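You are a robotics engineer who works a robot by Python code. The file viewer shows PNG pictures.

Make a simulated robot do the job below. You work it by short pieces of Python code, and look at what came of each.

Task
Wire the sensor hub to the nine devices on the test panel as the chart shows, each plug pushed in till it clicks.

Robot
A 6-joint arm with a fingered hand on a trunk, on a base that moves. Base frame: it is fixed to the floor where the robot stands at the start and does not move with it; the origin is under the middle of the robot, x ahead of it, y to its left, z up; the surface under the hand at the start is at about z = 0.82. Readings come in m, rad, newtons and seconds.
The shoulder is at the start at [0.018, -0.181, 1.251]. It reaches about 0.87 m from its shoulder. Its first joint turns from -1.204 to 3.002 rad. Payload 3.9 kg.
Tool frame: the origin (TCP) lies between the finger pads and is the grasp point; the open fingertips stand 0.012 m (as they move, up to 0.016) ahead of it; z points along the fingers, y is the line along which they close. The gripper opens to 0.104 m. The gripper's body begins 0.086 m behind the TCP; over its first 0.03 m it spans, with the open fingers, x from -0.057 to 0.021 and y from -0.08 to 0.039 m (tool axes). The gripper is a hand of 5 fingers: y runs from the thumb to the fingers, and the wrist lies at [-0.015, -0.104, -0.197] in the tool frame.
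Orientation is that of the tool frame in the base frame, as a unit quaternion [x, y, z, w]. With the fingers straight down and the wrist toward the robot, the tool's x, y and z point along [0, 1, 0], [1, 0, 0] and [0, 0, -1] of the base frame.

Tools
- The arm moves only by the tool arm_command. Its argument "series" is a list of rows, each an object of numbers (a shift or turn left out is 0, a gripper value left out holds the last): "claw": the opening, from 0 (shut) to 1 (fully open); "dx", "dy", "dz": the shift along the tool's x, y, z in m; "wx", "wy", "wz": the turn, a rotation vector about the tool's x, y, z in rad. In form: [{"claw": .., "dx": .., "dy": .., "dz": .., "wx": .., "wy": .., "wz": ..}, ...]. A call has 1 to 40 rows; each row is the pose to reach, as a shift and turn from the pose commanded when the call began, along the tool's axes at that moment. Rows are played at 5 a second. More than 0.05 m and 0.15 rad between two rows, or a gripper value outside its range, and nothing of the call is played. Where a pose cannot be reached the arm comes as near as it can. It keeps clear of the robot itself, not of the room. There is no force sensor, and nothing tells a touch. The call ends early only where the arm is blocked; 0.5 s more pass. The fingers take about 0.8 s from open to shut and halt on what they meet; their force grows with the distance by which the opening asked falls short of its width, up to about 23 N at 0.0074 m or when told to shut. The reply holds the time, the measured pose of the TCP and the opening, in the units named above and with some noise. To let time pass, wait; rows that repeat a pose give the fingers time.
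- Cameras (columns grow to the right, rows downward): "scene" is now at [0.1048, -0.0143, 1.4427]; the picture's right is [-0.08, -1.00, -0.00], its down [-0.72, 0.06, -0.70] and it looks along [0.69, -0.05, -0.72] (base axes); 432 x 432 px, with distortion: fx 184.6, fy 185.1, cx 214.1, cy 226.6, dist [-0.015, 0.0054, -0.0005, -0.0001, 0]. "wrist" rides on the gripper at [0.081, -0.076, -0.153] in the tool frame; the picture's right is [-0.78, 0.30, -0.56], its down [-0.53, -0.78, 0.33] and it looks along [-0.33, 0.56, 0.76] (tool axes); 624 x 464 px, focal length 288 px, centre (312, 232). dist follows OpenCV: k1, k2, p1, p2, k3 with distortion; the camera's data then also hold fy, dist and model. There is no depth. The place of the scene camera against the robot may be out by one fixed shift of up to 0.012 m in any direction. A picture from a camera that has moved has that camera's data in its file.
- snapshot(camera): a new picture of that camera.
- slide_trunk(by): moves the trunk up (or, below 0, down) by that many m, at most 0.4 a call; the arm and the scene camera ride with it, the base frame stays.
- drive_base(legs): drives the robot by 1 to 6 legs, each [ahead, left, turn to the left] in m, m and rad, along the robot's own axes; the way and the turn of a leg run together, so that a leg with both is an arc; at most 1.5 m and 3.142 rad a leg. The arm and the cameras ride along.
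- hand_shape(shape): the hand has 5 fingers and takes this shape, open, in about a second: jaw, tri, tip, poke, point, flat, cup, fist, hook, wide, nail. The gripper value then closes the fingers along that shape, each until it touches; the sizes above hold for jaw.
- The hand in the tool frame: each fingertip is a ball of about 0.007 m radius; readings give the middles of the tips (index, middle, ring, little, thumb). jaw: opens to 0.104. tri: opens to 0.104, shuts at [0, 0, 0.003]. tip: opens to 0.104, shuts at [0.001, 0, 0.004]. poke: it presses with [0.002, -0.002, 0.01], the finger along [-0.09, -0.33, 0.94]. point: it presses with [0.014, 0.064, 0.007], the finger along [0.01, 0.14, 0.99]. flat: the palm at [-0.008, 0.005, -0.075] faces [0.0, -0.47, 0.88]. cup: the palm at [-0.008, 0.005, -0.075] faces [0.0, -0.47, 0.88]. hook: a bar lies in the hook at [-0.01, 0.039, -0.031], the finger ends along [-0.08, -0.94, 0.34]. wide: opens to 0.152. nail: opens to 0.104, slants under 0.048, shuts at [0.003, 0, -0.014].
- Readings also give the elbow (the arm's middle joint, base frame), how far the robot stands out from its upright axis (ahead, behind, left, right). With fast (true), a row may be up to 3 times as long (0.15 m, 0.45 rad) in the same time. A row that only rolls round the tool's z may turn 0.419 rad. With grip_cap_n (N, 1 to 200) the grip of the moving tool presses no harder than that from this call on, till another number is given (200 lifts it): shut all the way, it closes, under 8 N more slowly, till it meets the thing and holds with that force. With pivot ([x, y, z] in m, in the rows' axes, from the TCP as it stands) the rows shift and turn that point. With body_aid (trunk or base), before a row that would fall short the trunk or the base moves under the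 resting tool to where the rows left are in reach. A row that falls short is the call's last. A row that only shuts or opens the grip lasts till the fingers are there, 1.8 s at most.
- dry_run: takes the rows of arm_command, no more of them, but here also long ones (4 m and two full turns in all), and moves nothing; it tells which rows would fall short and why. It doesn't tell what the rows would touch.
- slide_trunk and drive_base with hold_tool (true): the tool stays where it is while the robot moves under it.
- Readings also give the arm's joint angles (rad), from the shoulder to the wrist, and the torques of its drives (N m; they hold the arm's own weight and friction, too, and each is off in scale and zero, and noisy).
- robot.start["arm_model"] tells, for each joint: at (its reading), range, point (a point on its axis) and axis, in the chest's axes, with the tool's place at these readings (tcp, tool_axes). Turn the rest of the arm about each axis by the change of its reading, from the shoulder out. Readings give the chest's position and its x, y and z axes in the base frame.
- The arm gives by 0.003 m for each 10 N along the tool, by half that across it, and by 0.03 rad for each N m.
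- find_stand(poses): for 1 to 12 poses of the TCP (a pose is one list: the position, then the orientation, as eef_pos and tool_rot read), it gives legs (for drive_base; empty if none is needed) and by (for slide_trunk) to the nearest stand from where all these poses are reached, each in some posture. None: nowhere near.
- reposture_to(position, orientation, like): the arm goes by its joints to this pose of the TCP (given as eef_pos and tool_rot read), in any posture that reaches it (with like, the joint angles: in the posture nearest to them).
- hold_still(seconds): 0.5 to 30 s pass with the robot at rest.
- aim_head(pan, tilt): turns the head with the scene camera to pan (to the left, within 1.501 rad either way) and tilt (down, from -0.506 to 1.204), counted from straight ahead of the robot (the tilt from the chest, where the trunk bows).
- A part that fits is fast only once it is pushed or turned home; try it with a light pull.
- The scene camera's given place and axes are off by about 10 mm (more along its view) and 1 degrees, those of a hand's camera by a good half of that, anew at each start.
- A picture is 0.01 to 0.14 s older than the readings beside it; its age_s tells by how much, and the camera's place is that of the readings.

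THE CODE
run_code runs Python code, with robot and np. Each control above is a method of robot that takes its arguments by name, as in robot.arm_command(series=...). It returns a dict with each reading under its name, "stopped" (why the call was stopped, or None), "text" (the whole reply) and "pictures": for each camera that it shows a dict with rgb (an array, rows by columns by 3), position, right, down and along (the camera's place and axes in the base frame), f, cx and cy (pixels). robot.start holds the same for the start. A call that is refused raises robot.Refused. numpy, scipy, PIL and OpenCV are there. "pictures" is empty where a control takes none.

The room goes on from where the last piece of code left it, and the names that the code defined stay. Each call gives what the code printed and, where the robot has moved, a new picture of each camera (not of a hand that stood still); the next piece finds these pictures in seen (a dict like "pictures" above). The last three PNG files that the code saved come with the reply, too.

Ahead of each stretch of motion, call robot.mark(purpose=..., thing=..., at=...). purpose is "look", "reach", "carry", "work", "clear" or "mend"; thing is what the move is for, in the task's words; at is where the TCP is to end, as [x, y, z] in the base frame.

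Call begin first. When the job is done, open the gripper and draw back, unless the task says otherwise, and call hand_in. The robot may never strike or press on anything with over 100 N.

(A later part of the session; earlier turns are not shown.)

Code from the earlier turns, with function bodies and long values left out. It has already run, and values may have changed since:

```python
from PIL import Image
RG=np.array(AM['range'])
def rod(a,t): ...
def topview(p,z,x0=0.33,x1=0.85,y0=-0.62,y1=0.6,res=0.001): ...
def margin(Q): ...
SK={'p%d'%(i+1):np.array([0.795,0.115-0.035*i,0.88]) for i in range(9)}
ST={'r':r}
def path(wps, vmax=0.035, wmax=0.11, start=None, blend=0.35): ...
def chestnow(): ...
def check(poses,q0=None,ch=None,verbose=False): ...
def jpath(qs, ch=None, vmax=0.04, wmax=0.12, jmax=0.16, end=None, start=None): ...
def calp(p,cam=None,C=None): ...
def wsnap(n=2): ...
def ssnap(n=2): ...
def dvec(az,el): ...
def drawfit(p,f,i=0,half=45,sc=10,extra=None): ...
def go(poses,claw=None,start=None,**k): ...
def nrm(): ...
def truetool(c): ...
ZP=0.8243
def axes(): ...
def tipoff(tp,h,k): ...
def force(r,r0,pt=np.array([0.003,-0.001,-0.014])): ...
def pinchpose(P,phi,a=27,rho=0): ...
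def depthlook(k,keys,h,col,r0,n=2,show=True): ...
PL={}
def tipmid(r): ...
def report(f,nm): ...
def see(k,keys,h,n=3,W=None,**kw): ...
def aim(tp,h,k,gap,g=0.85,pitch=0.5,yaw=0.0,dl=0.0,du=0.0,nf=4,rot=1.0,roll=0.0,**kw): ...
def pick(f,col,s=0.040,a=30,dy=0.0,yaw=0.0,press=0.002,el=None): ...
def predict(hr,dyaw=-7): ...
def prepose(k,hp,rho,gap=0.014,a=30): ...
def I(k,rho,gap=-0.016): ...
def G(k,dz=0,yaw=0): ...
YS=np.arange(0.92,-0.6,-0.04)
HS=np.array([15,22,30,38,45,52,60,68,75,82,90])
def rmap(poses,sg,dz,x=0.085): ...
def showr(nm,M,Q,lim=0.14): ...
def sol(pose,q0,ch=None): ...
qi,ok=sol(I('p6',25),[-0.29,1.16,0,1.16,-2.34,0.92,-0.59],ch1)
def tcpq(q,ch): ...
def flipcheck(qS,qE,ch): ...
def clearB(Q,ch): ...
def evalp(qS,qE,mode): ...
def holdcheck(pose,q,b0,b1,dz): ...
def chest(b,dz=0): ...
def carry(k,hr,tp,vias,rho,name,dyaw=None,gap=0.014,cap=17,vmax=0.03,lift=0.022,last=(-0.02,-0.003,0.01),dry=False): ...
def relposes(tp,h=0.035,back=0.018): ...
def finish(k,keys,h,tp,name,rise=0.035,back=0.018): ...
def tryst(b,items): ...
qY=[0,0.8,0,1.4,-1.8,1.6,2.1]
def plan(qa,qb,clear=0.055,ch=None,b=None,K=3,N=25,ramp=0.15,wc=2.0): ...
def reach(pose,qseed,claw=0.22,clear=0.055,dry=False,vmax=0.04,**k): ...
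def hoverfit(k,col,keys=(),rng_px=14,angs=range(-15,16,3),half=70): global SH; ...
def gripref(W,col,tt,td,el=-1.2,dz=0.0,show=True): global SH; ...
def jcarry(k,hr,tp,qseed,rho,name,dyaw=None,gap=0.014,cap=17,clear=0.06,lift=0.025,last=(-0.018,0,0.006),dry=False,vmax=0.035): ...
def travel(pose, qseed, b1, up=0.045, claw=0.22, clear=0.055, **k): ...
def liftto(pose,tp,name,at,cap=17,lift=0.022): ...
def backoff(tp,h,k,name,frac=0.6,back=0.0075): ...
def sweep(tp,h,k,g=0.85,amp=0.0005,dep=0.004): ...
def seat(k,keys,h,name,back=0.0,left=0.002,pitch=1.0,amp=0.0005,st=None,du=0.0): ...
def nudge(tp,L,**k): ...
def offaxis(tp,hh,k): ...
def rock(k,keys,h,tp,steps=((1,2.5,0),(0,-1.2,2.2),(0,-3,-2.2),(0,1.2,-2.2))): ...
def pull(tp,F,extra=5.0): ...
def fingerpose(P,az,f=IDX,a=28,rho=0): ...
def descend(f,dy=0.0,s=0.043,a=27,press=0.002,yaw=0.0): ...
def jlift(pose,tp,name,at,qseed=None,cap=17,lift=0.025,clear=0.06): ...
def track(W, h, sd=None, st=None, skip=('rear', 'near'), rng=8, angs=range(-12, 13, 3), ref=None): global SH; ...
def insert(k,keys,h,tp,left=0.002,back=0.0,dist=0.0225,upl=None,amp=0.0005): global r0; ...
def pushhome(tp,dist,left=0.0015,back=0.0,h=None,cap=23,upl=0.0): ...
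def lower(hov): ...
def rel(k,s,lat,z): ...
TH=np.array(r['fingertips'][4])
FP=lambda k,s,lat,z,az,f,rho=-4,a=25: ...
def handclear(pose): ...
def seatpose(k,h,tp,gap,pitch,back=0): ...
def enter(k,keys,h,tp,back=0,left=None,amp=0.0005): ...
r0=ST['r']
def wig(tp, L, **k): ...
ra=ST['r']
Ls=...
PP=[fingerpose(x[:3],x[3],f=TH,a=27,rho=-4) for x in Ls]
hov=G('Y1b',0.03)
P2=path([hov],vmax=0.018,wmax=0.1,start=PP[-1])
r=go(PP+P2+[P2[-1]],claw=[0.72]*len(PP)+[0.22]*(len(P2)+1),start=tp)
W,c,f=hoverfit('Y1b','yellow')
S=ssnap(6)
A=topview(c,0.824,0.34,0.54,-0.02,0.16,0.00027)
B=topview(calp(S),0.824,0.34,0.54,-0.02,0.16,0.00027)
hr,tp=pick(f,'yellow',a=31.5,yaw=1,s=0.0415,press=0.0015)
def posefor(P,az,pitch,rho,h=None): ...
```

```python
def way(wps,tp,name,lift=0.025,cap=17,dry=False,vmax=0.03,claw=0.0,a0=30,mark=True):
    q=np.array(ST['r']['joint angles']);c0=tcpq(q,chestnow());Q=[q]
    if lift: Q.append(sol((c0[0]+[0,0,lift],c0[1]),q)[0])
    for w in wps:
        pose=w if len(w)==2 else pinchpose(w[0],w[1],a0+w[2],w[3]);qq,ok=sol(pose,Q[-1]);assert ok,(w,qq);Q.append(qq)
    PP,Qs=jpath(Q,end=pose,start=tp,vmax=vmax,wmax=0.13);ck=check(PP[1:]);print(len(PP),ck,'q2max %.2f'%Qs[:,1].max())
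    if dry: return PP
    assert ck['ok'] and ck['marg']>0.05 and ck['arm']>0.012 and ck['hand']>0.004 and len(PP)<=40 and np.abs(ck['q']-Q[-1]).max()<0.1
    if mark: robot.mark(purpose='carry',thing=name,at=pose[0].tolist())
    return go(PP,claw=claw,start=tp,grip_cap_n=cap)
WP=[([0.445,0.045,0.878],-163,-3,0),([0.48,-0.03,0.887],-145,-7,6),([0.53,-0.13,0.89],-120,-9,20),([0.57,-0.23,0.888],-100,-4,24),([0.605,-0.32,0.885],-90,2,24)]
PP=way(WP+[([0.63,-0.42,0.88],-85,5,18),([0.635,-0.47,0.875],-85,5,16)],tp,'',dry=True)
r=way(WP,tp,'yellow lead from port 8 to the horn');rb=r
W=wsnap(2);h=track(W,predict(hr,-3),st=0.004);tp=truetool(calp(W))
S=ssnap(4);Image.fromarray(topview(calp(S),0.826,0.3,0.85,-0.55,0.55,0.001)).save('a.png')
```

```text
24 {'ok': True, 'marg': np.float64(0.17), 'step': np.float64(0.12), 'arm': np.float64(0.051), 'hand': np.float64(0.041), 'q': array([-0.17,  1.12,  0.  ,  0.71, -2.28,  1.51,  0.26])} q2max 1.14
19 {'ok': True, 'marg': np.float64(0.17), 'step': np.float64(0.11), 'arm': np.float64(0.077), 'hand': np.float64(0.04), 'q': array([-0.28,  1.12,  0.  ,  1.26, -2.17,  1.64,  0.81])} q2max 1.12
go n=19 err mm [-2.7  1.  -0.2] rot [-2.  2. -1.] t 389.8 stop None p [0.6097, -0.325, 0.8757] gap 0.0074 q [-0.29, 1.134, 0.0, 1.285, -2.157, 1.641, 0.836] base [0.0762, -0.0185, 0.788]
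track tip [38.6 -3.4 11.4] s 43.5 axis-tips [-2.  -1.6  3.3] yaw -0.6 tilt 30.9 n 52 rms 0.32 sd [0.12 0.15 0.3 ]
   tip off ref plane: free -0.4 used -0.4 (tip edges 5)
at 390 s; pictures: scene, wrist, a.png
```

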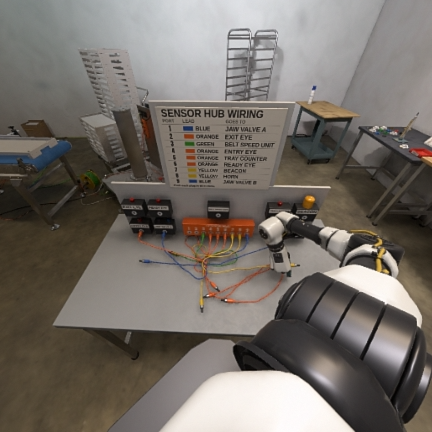

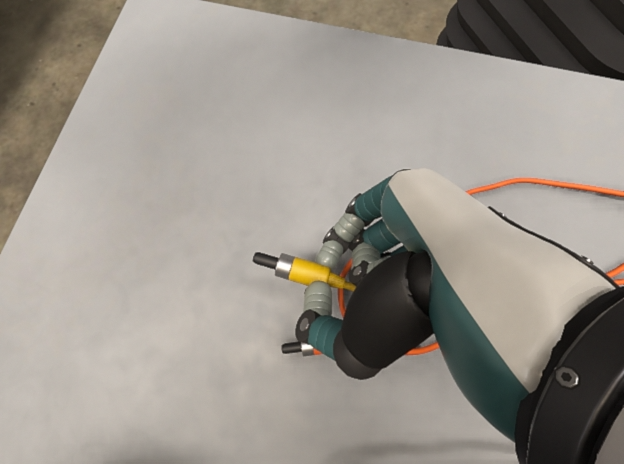

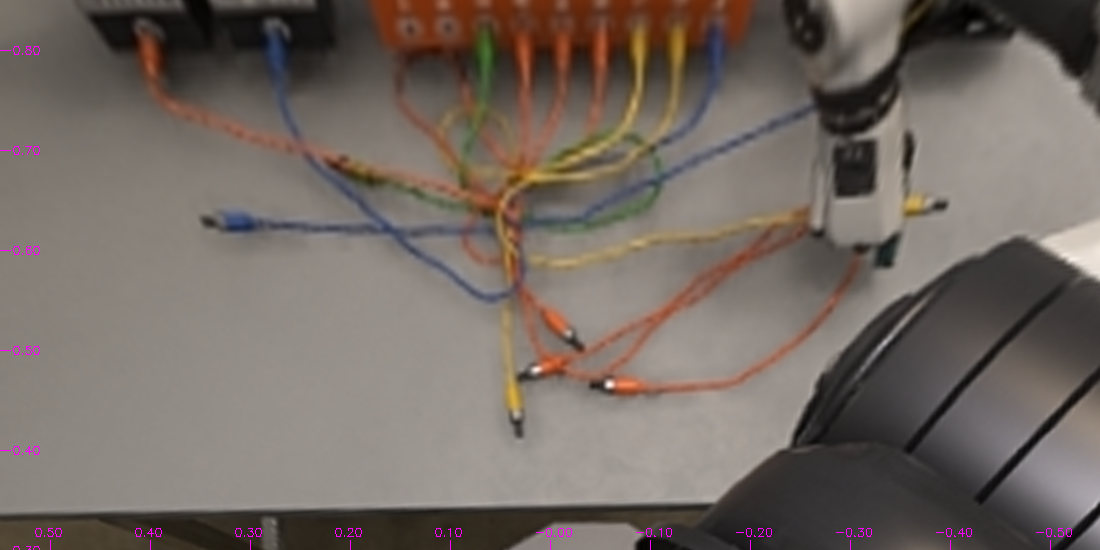

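```python
r=way([([0.63,-0.40,0.88],-86,5,19),([0.65,-0.46,0.875],-80,5,16)],tp,'yellow lead from port 8 to the horn',lift=0,vmax=0.025);print(force(r,rb)[0])
W=wsnap(2);h=track(W,h,st=0.004);tp=truetool(calp(W))
S=ssnap(6);Image.fromarray(topview(calp(S),0.826,0.3,0.85,-0.55,0.55,0.001)).save('a.png')
```

```text
8 {'ok': True, 'marg': np.float64(0.37), 'step': np.float64(0.14), 'arm': np.float64(0.045), 'hand': np.float64(0.041), 'q': array([-0.14,  1.12,  0.  ,  0.74, -2.34,  1.51,  0.22])} q2max 1.13
go n=8 err mm [ 0.  -1.6 -0.6] rot [ 2. -1.  2.] t 392.4 stop None p [0.6514, -0.4628, 0.8661] gap 0.0074 q [-0.187, 1.133, 0.0, 0.798, -2.307, 1.524, 0.258] base [0.0762, -0.0185, 0.788]
[-0.1 -3.5  1.5]
track tip [38.4 -3.6 11.4] s 43.5 axis-tips [-1.7 -1.4  2.8] yaw -1.3 tilt 31.3 n 52 rms 0.24 sd [0.12 0.15 0.29]
   tip off ref plane: free -0.3 used -0.3 (tip edges 5)
at 393 s; pictures: scene, wrist, a.png
```

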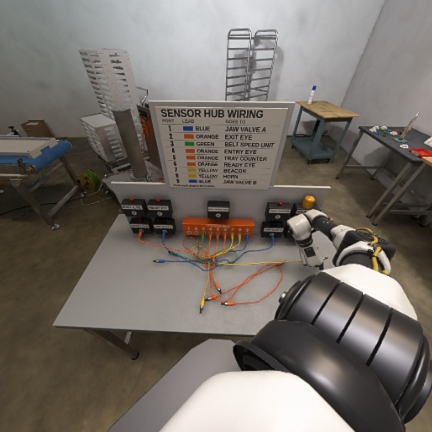

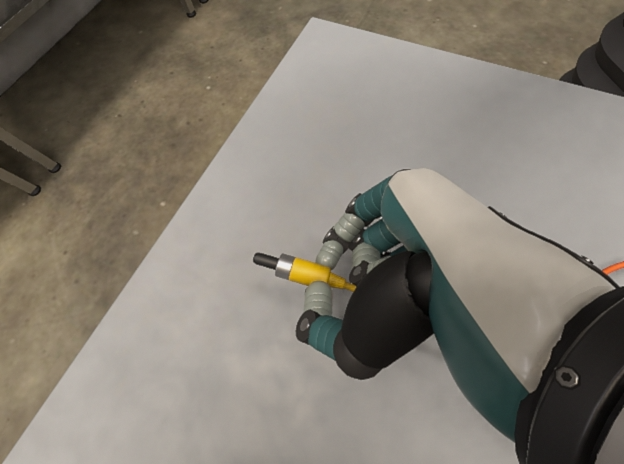

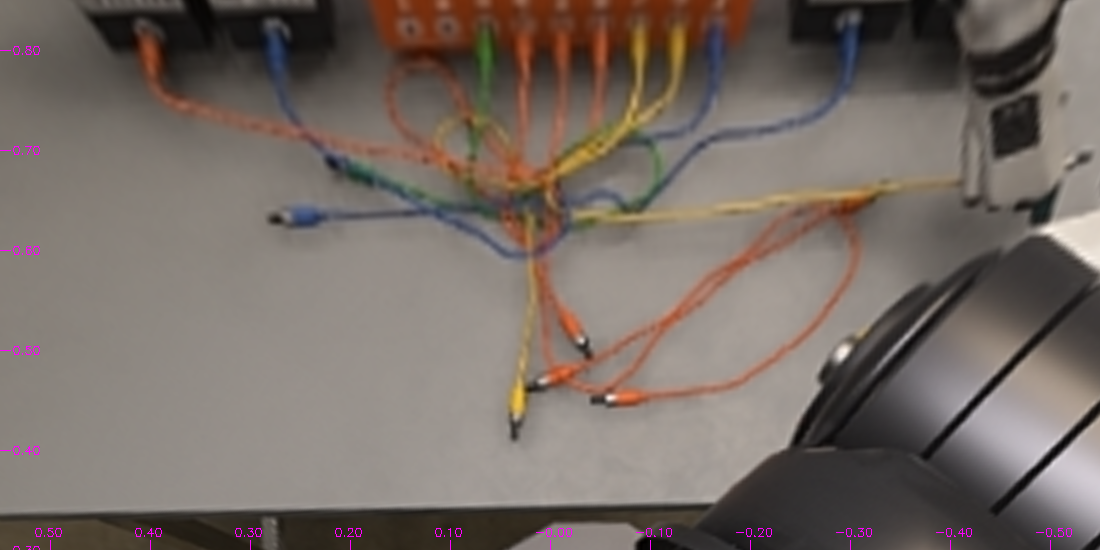

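```python
KEYS=['horn','beacon','tray']
hp=jcarry('horn',h,tp,qi,20,'yellow lead from port 8 to the horn',lift=0,dyaw=3,gap=0.015,clear=0.04,last=(-0.018,0.004,0.003))
W,c,h,tp=see('horn',KEYS,hp,st=0.003)
S=ssnap(4);Image.fromarray(topview(calp(S),0.826,0.3,0.85,-0.55,0.55,0.001)).save('b.png')
```

```text
plan: short 0.000 len 0.12 z 0.857..0.870
15 {'ok': True, 'marg': np.float64(0.14), 'step': np.float64(0.15), 'arm': np.float64(0.052), 'hand': np.float64(0.032), 'q': array([-0.69,  1.3 ,  0.  ,  1.01, -2.11,  0.5 , -0.71])}
go n=15 err mm [ 0.2 -0.7 -0.8] rot [-5.  3. -6.] t 396.8 stop None p [0.7418, -0.4011, 0.8572] gap 0.0072 q [-0.763, 1.351, 0.0, 1.054, -2.098, 0.478, -0.625] base [0.0762, -0.0185, 0.788]
[0.0034, 0.0104, -0.0133] [0.0034, -0.0138, -0.0161]
track tip [40.8 -1.7  8.9] s 44.0 axis-tips [-2.  -1.3  4.2] yaw 1.7 tilt 26.3 n 52 rms 0.22 sd [0.12 0.16 0.29]
   tip off ref plane: free -3.7 used -3.7 (tip edges 5)
rings {'beacon': 0.0, 'horn': 0.0} e [ 0.2 -0.5  1.   0.1 -0.2  0.2] sd z 0.3
tip vs horn: gap 13.0 left -1.8 up 3.9 | axis yaw -0.6 pitch 5.6
at 397 s; pictures: scene, wrist, a.png, b.png
```

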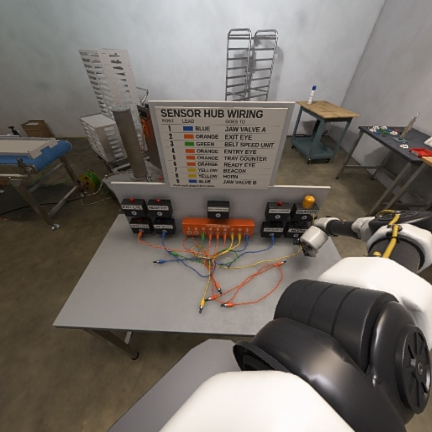

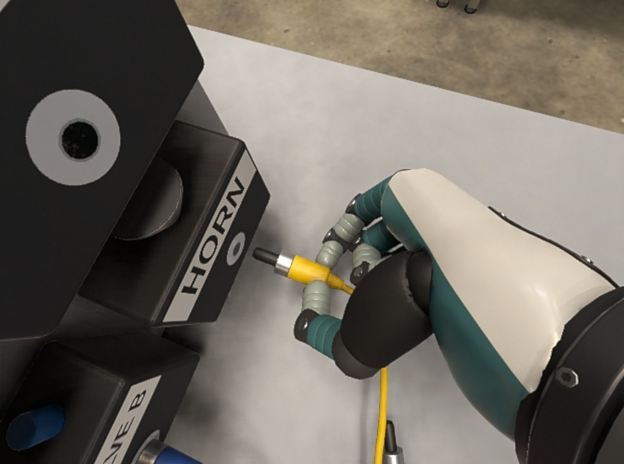

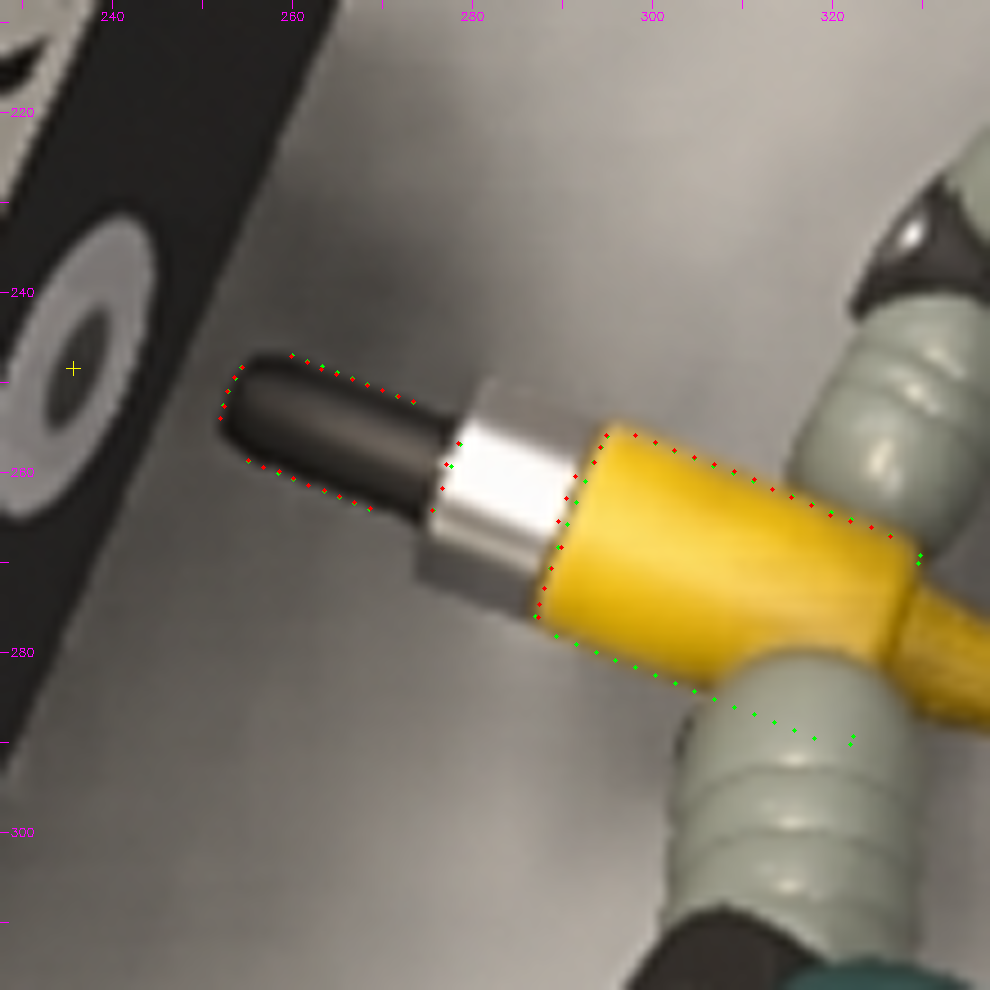

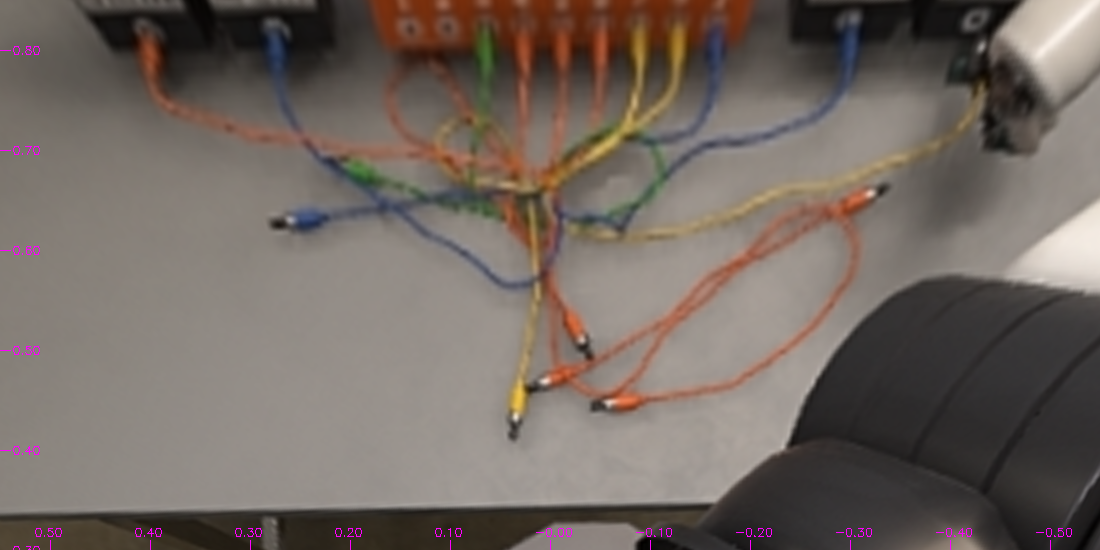

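```python
robot.mark(purpose='work',thing='yellow plug into the horn',at=(seatpose('horn',h,tp,-0.016,0,2)[0]).tolist())
aim(tp,h,'horn',0.003,g=0.95,pitch=1.0,nf=3)
W,c,h,tp=see('horn',KEYS,h,n=4,st=0.002,rng=5,angs=range(-6,7,3))
```

```text
min hand clear 0.03 seated 0.007
go n=4 err mm [ 0.7 -3.  -0.1] rot [1. 3. 1.] t 397.9 stop None p [0.7506, -0.3988, 0.8559] gap 0.0072 q [-0.625, 1.295, 0.0, 0.955, -1.962, 0.583, -0.929] base [0.0762, -0.0185, 0.788]
  tips [0.0034, 0.0104, -0.0133] [0.0034, -0.0138, -0.0161]
track tip [40.7 -1.6  9. ] s 43.9 axis-tips [-2.1 -1.3  4.3] yaw 1.8 tilt 26.3 n 52 rms 0.17 sd [0.12 0.15 0.29]
   tip off ref plane: free -3.7 used -3.6 (tip edges 5)
rings {'beacon': 0.0, 'horn': 0.01} e [-0.2 -0.5  0.5  1.3  0.6 -0.1] sd z 0.6
tip vs horn: gap 3.0 left -0.3 up 0.4 | axis yaw -0.0 pitch 0.9
at 398 s; pictures: scene, wrist, a.png
```

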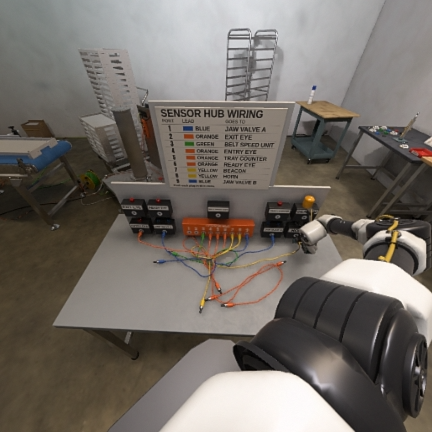

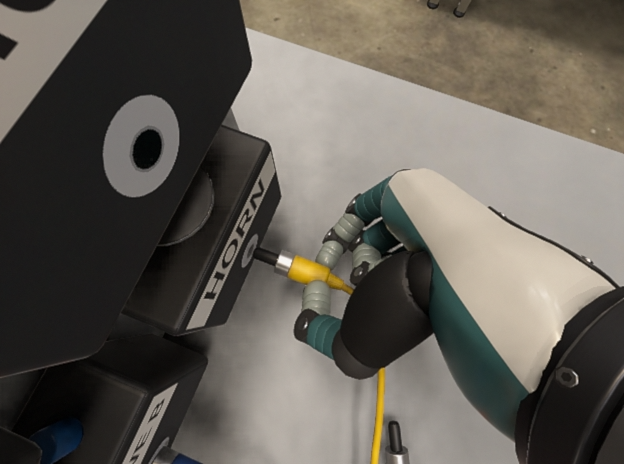

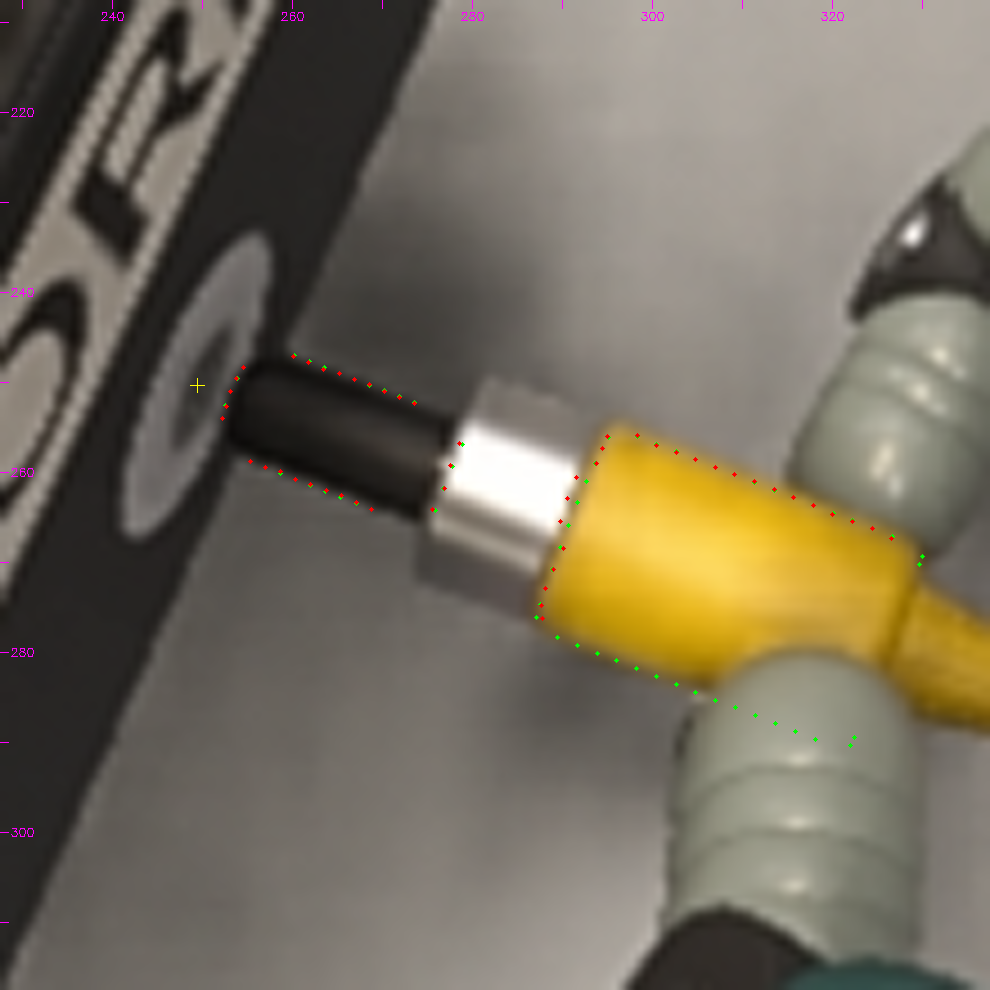

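```python
def pinchoff(tp,k):
    n,e1,up=axes();e=tp[0]+tp[1]@(tipmid(ST['r'])+[-0.0016,0,0.003])-SK[k];return np.array([e@n,e@e1,e[2]])*1e3
def home(k,keys,h,tp,dep,back=0.0,over=9.0):
    o=pinchoff(tp,k);dl=np.clip(-0.6-o[1],-2.5,2.5);du=np.clip(0.2-o[2],-3,6);D=16-dep*1e3+over;print('pinch',o.round(1),'dl %.1f du %.1f'%(dl,du))
    L=[(1.0,0.5*dl,0.5*du,back/3,0),(2.2,dl,du,back*2/3,0)] if max(abs(dl),abs(du))>1.2 else [(2,dl,du,back/2,0)]
    for x in np.linspace(2.2,D,int(np.ceil((D-2.2)/3))+1)[1:]:
        a=np.clip((x-3)/(D-6),0,1);L.append((x,dl+1.9*a,du+1.2*a,back,0))
    ck=check([seatpose(k,h,tp,-0.018,0,back)]);assert ck['hand']>0.002 and ck['arm']>0.012,ck
    wig(tp,L+[L[-1]],claw=0.0,grip_cap_n=23)
    h['d']=rod(np.array([0,1.,0]),np.radians(-back))@h['d'];h['tip']=h['mid']+0.038*h['d']
    W,c,hh,tp,dep=depthlook(k,keys,h,h['col'],r0);offaxis(tp,hh,k);return W,c,tp,dep
def enter(k,keys,h,tp,back=0.0,amp=0.0003,go_on=True):
    global r0;o=tipoff(tp,h,k);ck=check([(tp[0]+(o[0]+0.005)*nrm(),tp[1])]);ck2=check([seatpose(k,h,tp,-0.018,0,back)]);print(ck,ck2)
    if abs(o[1])>0.0018 or abs(o[2])>0.002 or o[0]<0.0008 or h['rms']>0.42 or not(ck['ok'] and ck2['ok']) or min(ck['hand'],ck2['hand'])<0.002 or ck2['arm']<0.012: print('STOP before entry');return None,None,tp,None
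    r0=ST['r'];sweep(tp,h,k,g=1.0,amp=amp,dep=0.0045);W,c,hh,tp,dep=depthlook(k,keys,h,h['col'],r0);F=force(ST['r'],r0)[0]
    if dep<0.0024 or F[0]>4.5 or abs(hh['d'][1]-h['d'][1])>0.075: print('NOT IN');return W,c,tp,dep
    return home(k,keys,h,tp,dep,back) if go_on else (W,c,tp,dep)
W,c,tp,dep=enter('horn',KEYS,h,tp,back=1.5)
```

```text
{'ok': True, 'marg': np.float64(0.31), 'step': np.float64(0.14), 'arm': np.float64(0.079), 'hand': np.float64(0.022), 'q': array([-0.5 ,  1.23,  0.  ,  0.86, -1.97,  0.61, -1.07])} {'ok': True, 'marg': np.float64(0.34), 'step': np.float64(0.23), 'arm': np.float64(0.071), 'hand': np.float64(0.01), 'q': array([-0.39,  1.2 ,  0.  ,  0.79, -2.01,  0.64, -1.13])}
go n=6 err mm [ 0.7 -3.6  0.1] rot [-2.  1. -1.] t 399.3 stop None p [0.7582, -0.3982, 0.8556] gap 0.0072 q [-0.557, 1.267, 0.0, 0.92, -1.981, 0.611, -0.979] base [0.0761, -0.0185, 0.788]
  tips [0.0034, 0.0104, -0.0133] [0.0028, -0.0127, -0.0147]
depth 3.6 | slip 0.2 yaw 1.0 | tip left -0.5 up -0.1 | rms 0.42 rings 2 | F [ 1.5 -0.3  1.7]
pinch [-40.1  -1.7  -0.5] dl 1.1 du 0.7
go n=9 err mm [ 6.7 -0.1  0.2] rot [ 5.  6. -9.] t 401.2 stop None p [0.7732, -0.398, 0.8578] gap 0.0076 q [-0.414, 1.211, 0.0, 0.838, -2.042, 0.653, -1.052] base [0.076, -0.0185, 0.786]
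  tips [0.0028, 0.0103, -0.0132] [0.0005, -0.0132, -0.0166]
depth 16.3 | slip 1.9 yaw 1.5 | tip left -0.9 up -0.0 | rms 0.32 rings 1 | F [14.5  1.7  3.2]
pinch fwd,left,up [-27.4  -0.8   0.2] yaw -2.0
at 401 s; pictures: scene, wrist, a.png
```

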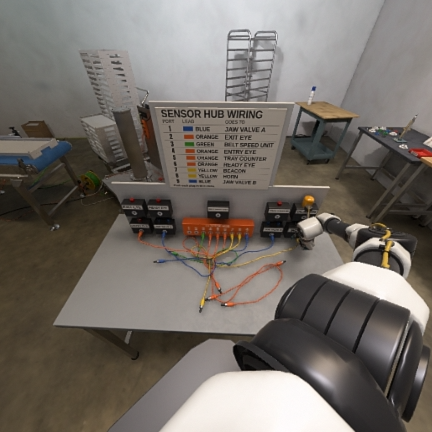

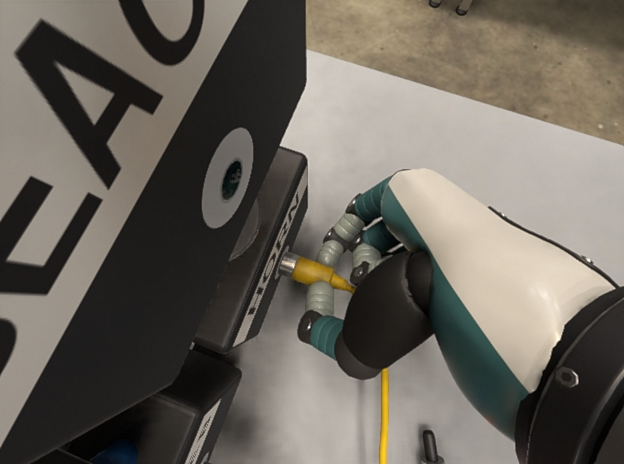

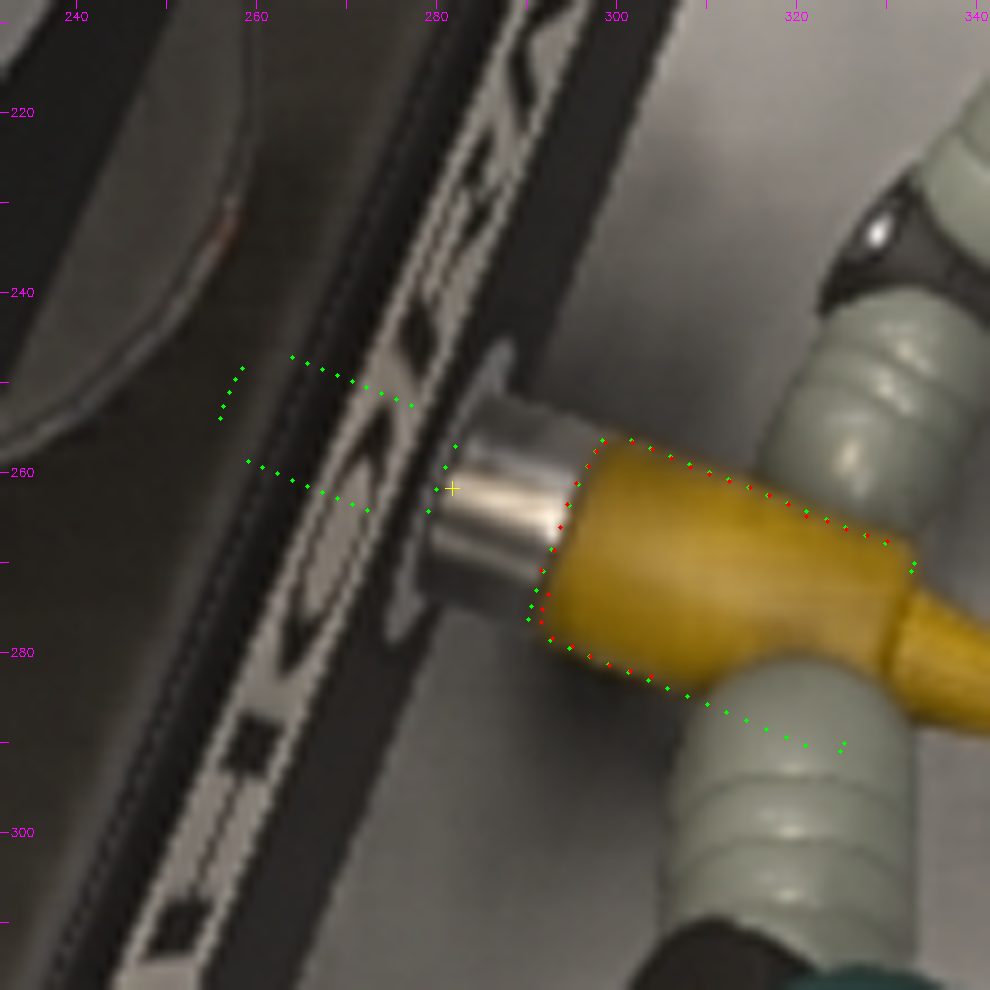

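```python
u=tp[1]@np.array([np.sin(0.47),0,-np.cos(0.47)])
for b_,h_ in((0.015,0.033),(0.008,0.03),(0.004,0.028)):
    ck=check([(tp[0]-b_*nrm()*x+h_*u*x,tp[1]) for x in(0.3,0.6,1)]);print(b_,h_,ck)
    if ck['ok'] and ck['marg']>0.1 and ck['q'][1]<1.47: break
W,c,tp=finish('horn',KEYS,h,tp,'Y1',h_,b_)
S=ssnap(10);cs=calp(S);Image.fromarray(topview(cs,0.826,0.36,0.82,-0.36,0.32,0.0005)).save('b.png')
```

```text
0.015 0.033 {'ok': True, 'marg': np.float64(0.23), 'step': np.float64(0.18), 'arm': np.float64(0.075), 'hand': np.float64(0.015), 'q': array([-0.74,  1.38,  0.  ,  0.93, -1.77,  0.53, -0.97])}
go n=3 err mm [-7.8 -4.3 -2.3] rot [-1. -6.  6.] t 402.2 stop None p [0.7695, -0.3973, 0.8573] gap 0.007 q [-0.476, 1.237, 0.0, 0.881, -2.03, 0.628, -0.995] base [0.0765, -0.0185, 0.788]
NO RINGS
depth 15.4 | slip 0.5 yaw 2.9 | tip left -0.3 up 0.2 | rms 0.32 rings 0 | F [-3.6  4.7  4.4]
go n=5 err mm [ 0.2 -3.   2.4] rot [-1.  1.  2.] t 403.9 stop None p [0.7546, -0.408, 0.8854] gap 0.0244 q [-1.014, 1.532, 0.0, 1.009, -1.644, 0.384, -0.815] base [0.0762, -0.0185, 0.788]
HELD, released
rings {'beacon': 0.0} e [-0.3 -0.7 -0.1  0.1 -0.1  0.1]
at 404 s; pictures: scene, wrist, a.png, b.png
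```

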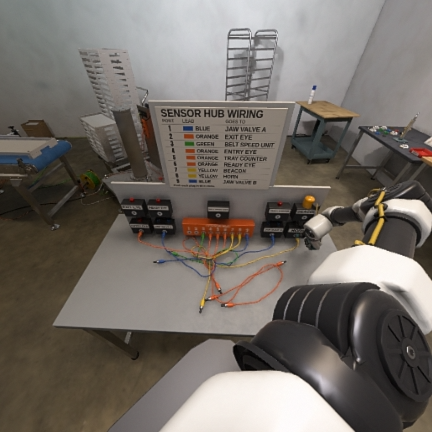

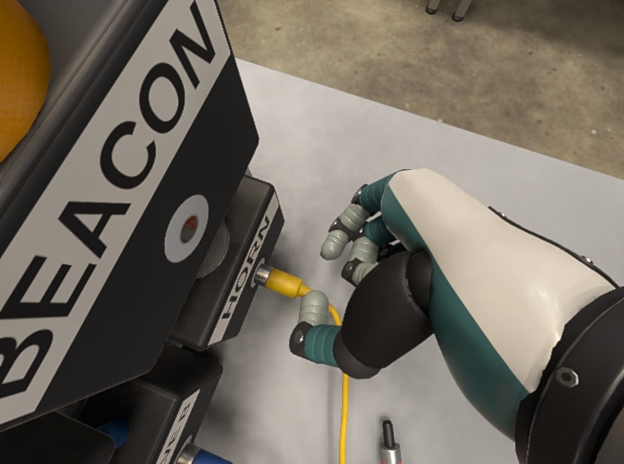

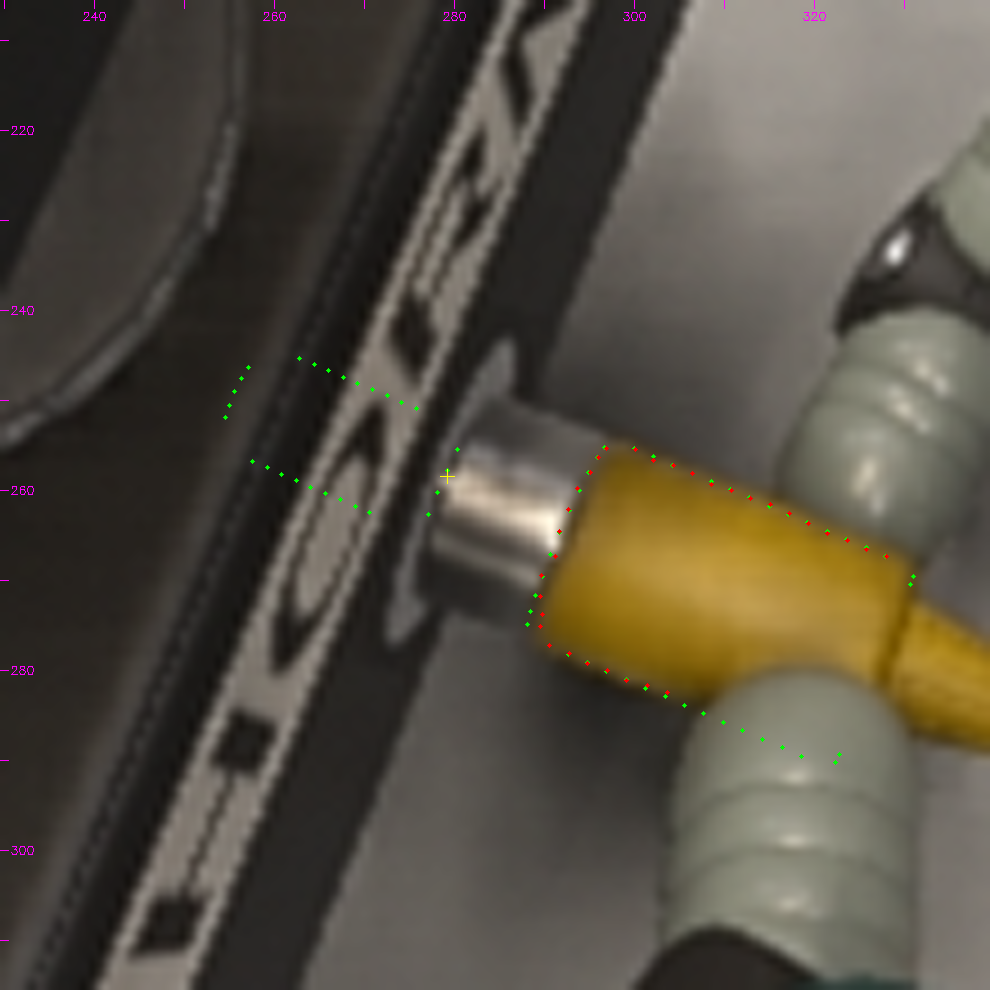

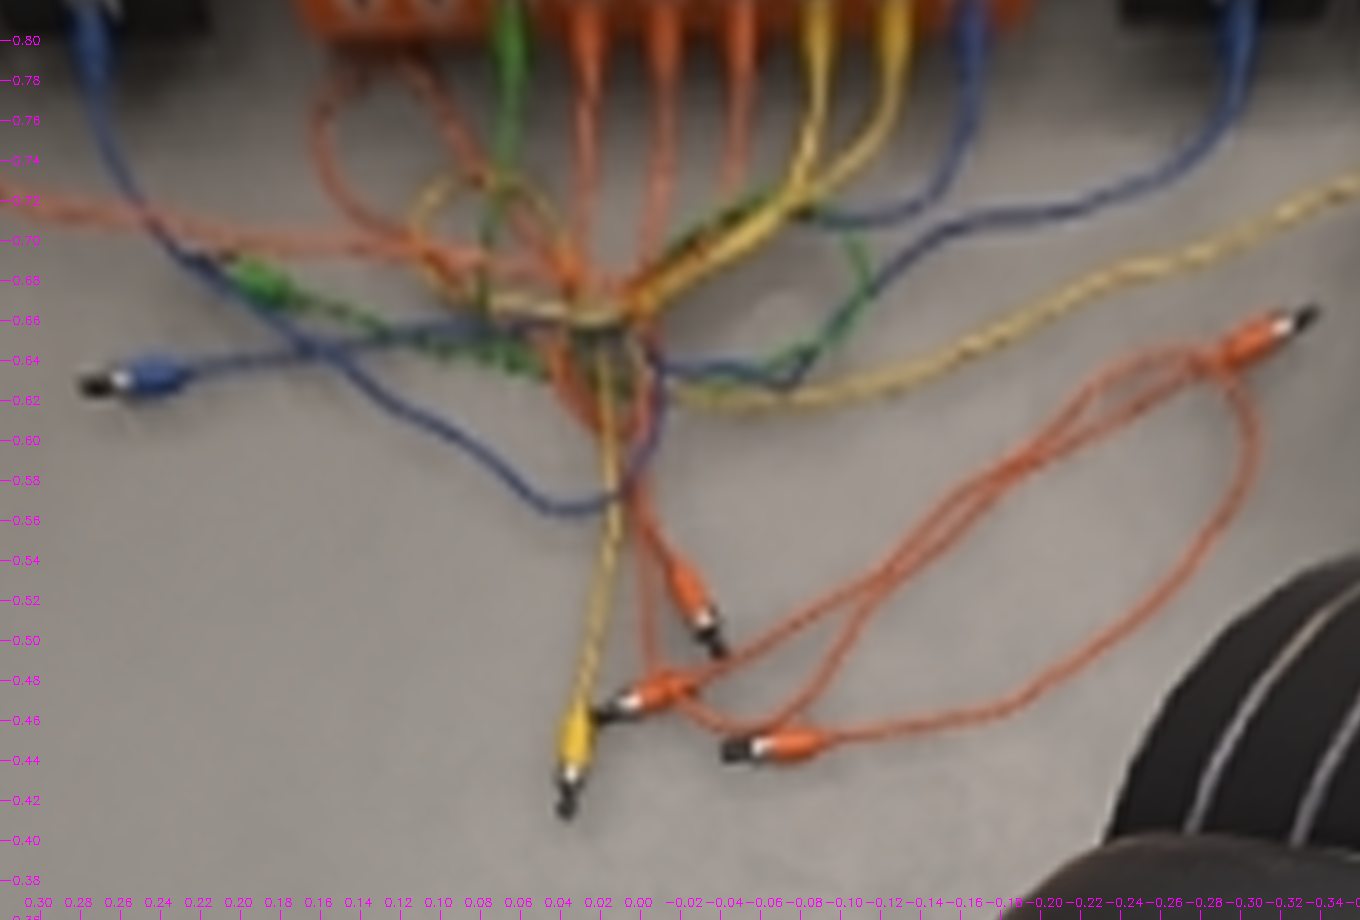

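```python
PL['Y2b']=(np.array([0.413,0.037,ZP]),dvec(np.radians(172),0));PL['OAb']=(np.array([0.664,-0.338,ZP]),dvec(np.radians(-65),0));PL['OCb']=(np.array([0.492,-0.041,ZP]),dvec(np.radians(-150),0))
PL['B1a']=(np.array([0.627,0.278,ZP]),dvec(np.radians(97),0));PL['Gb']=(np.array([0.69,0.22,ZP]),dvec(np.radians(65),0))
PL['OBa']=(np.array([0.462,0.022,ZP]),dvec(np.radians(110),0));PL['OBb']=(np.array([0.445,-0.042,ZP]),dvec(np.radians(96),0))
hp=predict(dict(hr,tip=h['tip'],d=h['d']),0);print(hp['tip'],hp['d'],HS,YS[[0,-1]])
hp=predict(hr,0);hp['d']=np.array([np.cos(0.47),0,np.sin(0.47)]);hp['tip']=np.array([0.0015,-0.002,-0.0105])+0.042*hp['d']
for nm,P_ in[('Y2b',[G('Y2b'),G('Y2b',0.04)]),('OAb',[G('OAb'),G('OAb',0.04)]),('OCb',[G('OCb'),G('OCb',0.04)])]+[(k+str(rho),[I(k,rho,0.03),I(k,rho)]) for k in('beacon','tray','ready') for rho in(10,25)]:
    M,Q=rmap(P_,1,0.1);showr(nm,M,Q)
```

```text
[ 0.0392 -0.0029  0.0099] [0.885  0.     0.4656] [15 22 30 38 45 52 60 68 75 82 90] [ 0.92 -0.56]
Y2b     | h22 -0.12..0.36 q5 -1.9 q7 1.9 | h30 -0.20..0.36 q5 -1.8 q7 2.0 | h45 0.40..0.40 q5 -0.8 q7 1.1 | h45 -0.32..0.20 q5 -1.8 q7 2.3 | h60 -0.36..0.04 q5 -1.7 q7 2.4 | h75 -0.44..-0.12 q5 -1.6 q7 2.5 | h90 -0.48..-0.32 q5 -1.5 q7 2.5
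OAb     | h60 -0.08..0.12 q5 -2.3 q7 0.2 | h75 -0.24..-0.08 q5 -2.0 q7 0.4 | h90 -0.36..-0.24 q5 -1.9 q7 0.5
OCb     | h45 -0.12..0.24 q5 -1.9 q7 1.4 | h60 -0.20..0.24 q5 -1.5 q7 1.5 | h75 -0.28..-0.00 q5 -1.4 q7 1.7 | h90 -0.32..-0.16 q5 -1.1 q7 1.7
beacon10 | h22 0.08..0.12 q5 -2.5 q7 -1.3 | h22 -0.40..-0.36 q5 2.5 q7 -1.2 | h30 -0.04..-0.04 q5 -2.5 q7 -0.8 | h30 -0.52..-0.40 q5 2.5 q7 -1.1 | h45 -0.24..-0.24 q5 -2.5 q7 -0.5 | h60 -0.40..-0.40 q5 -2.6 q7 -0.3 | h75 -0.52..-0.52 q5 -2.4 q7 -0.1
beacon25 | h22 -0.12..0.08 q5 -2.4 q7 -1.2 | h30 -0.20..-0.08 q5 -2.4 q7 -0.8 | h45 -0.36..-0.28 q5 -2.5 q7 -0.5 | h60 -0.48..-0.44 q5 -2.6 q7 -0.3 | h75 -0.56..-0.56 q5 -2.2 q7 0.0
tray10  | h22 0.20..0.24 q5 -2.5 q7 -1.3 | h22 -0.28..-0.24 q5 2.5 q7 -1.2 | h30 0.08..0.08 q5 -2.5 q7 -0.8 | h30 -0.40..-0.28 q5 2.5 q7 -1.1 | h45 -0.12..-0.12 q5 -2.5 q7 -0.4 | h45 -0.48..-0.48 q5 2.6 q7 -0.9 | h60 -0.28..-0.28 q5 -2.6 q7 -0.3 | h75 -0.40..-0.40 q5 -2.4 q7 -0.1 | h90 -0.52..-0.52 q5 -2.2 q7 0.0
tray25  | h22 -0.00..0.20 q5 -2.4 q7 -1.2 | h30 -0.08..0.04 q5 -2.4 q7 -0.8 | h45 -0.24..-0.16 q5 -2.5 q7 -0.4 | h60 -0.36..-0.32 q5 -2.6 q7 -0.3 | h75 -0.52..-0.44 q5 -2.5 q7 -0.1
ready10 | h22 0.72..0.80 q5 -2.4 q7 -1.3 | h22 0.24..0.32 q5 2.6 q7 -1.2 | h30 0.60..0.60 q5 -2.5 q7 -0.8 | h30 0.16..0.24 q5 2.5 q7 -1.1 | h45 0.40..0.40 q5 -2.6 q7 -0.5 | h45 0.04..0.04 q5 2.5 q7 -0.8 | h60 0.28..0.28 q5 -2.4 q7 -0.2 | h90 -0.00..-0.00 q5 -2.4 q7 -0.1
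ready25 | h22 0.56..0.76 q5 -2.3 q7 -1.2 | h30 0.44..0.56 q5 -2.5 q7 -0.8 | h45 0.32..0.36 q5 -2.5 q7 -0.5 | h60 0.16..0.20 q5 -2.6 q7 -0.3 | h75 0.04..0.08 q5 -2.6 q7 -0.1 | h90 -0.08..-0.04 q5 -2.5 q7 -0.1
at 404 s; pictures: none, as the robot has not moved
```

```python
items=[(k,[G(k),G(k,0.04)]) for k in('OAb','OCb','Gb','B1a','OBa','OBb')]+[(k+str(rho),[I(k,rho,0.03),I(k,rho)]) for k,rho in(('p1',-22),('p2',-22),('belt',20),('belt',0),('exit',20),('exit',0),('ready',0),('tray',0),('tray',-20))]
for sg in(1,-1):
    print('branch',sg)
    for nm,P_ in items:
        M,Q=rmap(P_,sg,0.1);showr(nm,M,Q)
```

```text
branch 1
OAb     | h60 -0.08..0.12 q5 -2.3 q7 0.2 | h75 -0.24..-0.08 q5 -2.0 q7 0.4 | h90 -0.36..-0.24 q5 -1.9 q7 0.5
OCb     | h45 -0.12..0.24 q5 -1.9 q7 1.4 | h60 -0.20..0.24 q5 -1.5 q7 1.5 | h75 -0.28..-0.00 q5 -1.4 q7 1.7 | h90 -0.32..-0.16 q5 -1.1 q7 1.7
Gb      | h22 0.32..0.36 q5 -2.7 q7 -2.2 | h30 0.36..0.36 q5 -2.6 q7 -1.9 | h45 -0.16..-0.12 q5 2.4 q7 -1.4 | h60 -0.20..-0.20 q5 2.6 q7 -1.3
B1a     | h22 0.44..0.56 q5 -1.3 q7 2.5 | h30 0.44..0.60 q5 -0.9 q7 2.2 | h30 0.12..0.12 q5 -2.6 q7 -2.8 | h45 0.08..0.16 q5 -2.6 q7 -2.4
OBa     | h22 0.12..0.40 q5 -0.9 q7 2.1 | h30 0.44..0.44 q5 -0.4 q7 1.6 | h45 -0.16..-0.08 q5 -2.6 q7 -2.5
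OBb     | h22 0.40..0.40 q5 -0.3 q7 1.7 | h22 -0.12..-0.04 q5 -2.5 q7 -2.8
p1-22   | h22 0.28..0.60 q5 2.4 q7 -1.1 | h30 0.24..0.48 q5 2.4 q7 -1.1 | h45 0.12..0.32 q5 2.4 q7 -1.0 | h75 0.32..0.40 q5 -2.6 q7 -0.0 | h90 0.12..0.24 q5 -2.5 q7 -0.1
p2-22   | h22 0.24..0.56 q5 2.4 q7 -1.1 | h30 0.20..0.44 q5 2.4 q7 -1.1 | h45 0.12..0.28 q5 2.5 q7 -0.9 | h75 0.28..0.36 q5 -2.6 q7 -0.1 | h90 0.08..0.20 q5 -2.5 q7 -0.1
belt20  | h22 0.32..0.48 q5 -2.4 q7 -1.2 | h22 -0.08..-0.08 q5 2.6 q7 -1.1 | h30 0.24..0.32 q5 -2.4 q7 -0.8 | h30 -0.16..-0.12 q5 2.6 q7 -0.9 | h45 0.08..0.12 q5 -2.5 q7 -0.5 | h45 -0.28..-0.28 q5 2.7 q7 -0.7 | h60 -0.08..-0.04 q5 -2.6 q7 -0.3 | h75 -0.20..-0.16 q5 -2.5 q7 -0.1 | h90 -0.32..-0.32 q5 -2.4 q7 -0.1
belt0   | h22 -0.00..0.12 q5 2.4 q7 -1.3 | h30 -0.08..-0.00 q5 2.4 q7 -1.2 | h45 0.20..0.20 q5 -2.6 q7 -0.4 | h60 0.04..0.04 q5 -2.6 q7 -0.3 | h75 -0.08..-0.08 q5 -2.4 q7 -0.1
exit20  | h22 0.72..0.88 q5 -2.3 q7 -1.2 | h22 0.32..0.32 q5 2.6 q7 -1.1 | h30 0.60..0.68 q5 -2.5 q7 -0.8 | h30 0.24..0.24 q5 2.6 q7 -1.0 | h45 0.48..0.48 q5 -2.5 q7 -0.4 | h45 0.12..0.12 q5 2.7 q7 -0.7 | h60 0.32..0.36 q5 -2.6 q7 -0.3 | h75 0.20..0.24 q5 -2.5 q7 -0.1 | h90 0.04..0.08 q5 -2.6 q7 -0.1
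exit0   | h22 0.40..0.52 q5 2.4 q7 -1.3 | h30 0.32..0.36 q5 2.3 q7 -1.2 | h60 0.44..0.44 q5 -2.5 q7 -0.2
ready0  | h22 0.28..0.40 q5 2.4 q7 -1.3 | h30 0.20..0.28 q5 2.4 q7 -1.2 | h60 0.32..0.32 q5 -2.5 q7 -0.2
tray0   | h22 -0.24..-0.12 q5 2.5 q7 -1.3 | h30 -0.36..-0.24 q5 2.4 q7 -1.2 | h45 -0.48..-0.48 q5 2.4 q7 -0.9 | h90 -0.48..-0.48 q5 -2.3 q7 -0.0
tray-20 | h22 -0.20..0.04 q5 2.3 q7 -1.4 | h30 -0.28..-0.04 q5 2.2 q7 -1.4
branch -1
OAb     | h60 -0.04..0.08 q5 0.8 q7 -2.7 | h75 -0.20..-0.12 q5 1.1 q7 -2.3 | h90 -0.32..-0.28 q5 1.3 q7 -2.2
OCb     | h45 0.04..0.32 q5 1.5 q7 -1.5 | h45 -0.20..-0.20 q5 0.8 q7 -1.3 | h60 -0.28..0.32 q5 1.7 q7 -1.2 | h75 -0.32..-0.04 q5 1.6 q7 -1.0 | h90 -0.40..-0.20 q5 1.8 q7 -1.0
Gb      | h22 0.20..0.48 q5 0.0 q7 1.1 | h30 0.12..0.40 q5 -0.2 q7 1.3 | h45 -0.00..0.32 q5 -0.3 q7 1.7 | h60 -0.16..0.24 q5 -0.5 q7 2.0 | h75 -0.24..0.12 q5 -0.4 q7 2.2 | h90 -0.28..-0.04 q5 -0.3 q7 2.4
B1a     | h22 0.20..0.64 q5 0.9 q7 0.2 | h30 0.60..0.64 q5 2.2 q7 -0.7 | h30 0.12..0.40 q5 0.5 q7 0.5 | h45 -0.00..0.24 q5 0.2 q7 0.9 | h60 -0.16..0.16 q5 -0.1 q7 1.3 | h75 -0.24..0.08 q5 -0.2 q7 1.6 | h90 -0.28..-0.00 q5 -0.2 q7 2.0
OBa     | h22 -0.04..0.16 q5 0.7 q7 0.1 | h30 -0.08..0.08 q5 0.6 q7 0.3 | h45 -0.16..-0.04 q5 0.2 q7 0.6 | h60 -0.24..-0.12 q5 -0.1 q7 1.0 | h75 -0.56..-0.16 q5 -0.3 q7 1.4 | h90 -0.56..-0.24 q5 -0.4 q7 1.8
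OBb     | h22 -0.04..0.08 q5 0.4 q7 0.4 | h30 -0.08..-0.00 q5 0.3 q7 0.6 | h45 -0.12..-0.08 q5 -0.1 q7 1.0 | h60 -0.20..-0.16 q5 -0.5 q7 1.4 | h75 -0.36..-0.20 q5 -0.7 q7 1.8 | h90 -0.56..-0.24 q5 -0.6 q7 2.1
p1-22   | h30 0.32..0.56 q5 -0.8 q7 2.3 | h45 0.20..0.64 q5 -0.5 q7 2.5 | h60 0.12..0.40 q5 -0.5 q7 2.6
p2-22   | h30 0.28..0.52 q5 -0.8 q7 2.3 | h45 0.16..0.60 q5 -0.5 q7 2.5 | h60 0.08..0.36 q5 -0.5 q7 2.6
belt20  | h22 0.04..0.52 q5 0.2 q7 2.1 | h30 -0.00..0.32 q5 -0.0 q7 2.3 | h45 -0.20..0.08 q5 -0.4 q7 2.4 | h60 -0.32..-0.24 q5 -0.4 q7 2.7 | h75 -0.36..-0.36 q5 -0.2 q7 2.8
belt0   | h22 0.12..0.56 q5 -0.3 q7 2.0 | h30 0.60..0.60 q5 0.6 q7 2.3 | h30 0.04..0.44 q5 -0.3 q7 2.1 | h45 0.16..0.20 q5 -0.0 q7 2.5 | h45 -0.16..-0.04 q5 -0.8 q7 2.4
exit20  | h22 0.44..0.92 q5 0.2 q7 2.2 | h30 0.36..0.72 q5 -0.1 q7 2.2 | h45 0.44..0.48 q5 0.1 q7 2.6 | h45 0.20..0.32 q5 -0.5 q7 2.4 | h60 0.08..0.12 q5 -0.4 q7 2.7 | h75 -0.00..0.04 q5 -0.3 q7 2.8
exit0   | h22 0.48..0.92 q5 -0.3 q7 2.0 | h30 0.44..0.80 q5 -0.4 q7 2.1 | h45 0.56..0.60 q5 0.1 q7 2.6 | h45 0.24..0.32 q5 -0.8 q7 2.3
ready0  | h22 0.36..0.84 q5 -0.2 q7 2.0 | h30 0.88..0.88 q5 0.6 q7 2.3 | h30 0.32..0.72 q5 -0.2 q7 2.2 | h45 0.44..0.48 q5 0.1 q7 2.6 | h45 0.12..0.20 q5 -0.8 q7 2.3
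tray0   | h22 -0.16..0.28 q5 -0.3 q7 2.0 | h30 0.28..0.32 q5 0.6 q7 2.5 | h30 -0.24..0.20 q5 -0.3 q7 2.1 | h45 -0.08..-0.08 q5 0.2 q7 2.6 | h45 -0.44..-0.28 q5 -0.7 q7 2.3
tray-20 | h22 -0.12..0.28 q5 -0.7 q7 2.0 | h30 -0.20..0.32 q5 -0.6 q7 2.1 | h45 -0.36..0.04 q5 -0.7 q7 2.2
at 404 s; pictures: none, as the robot has not moved
```

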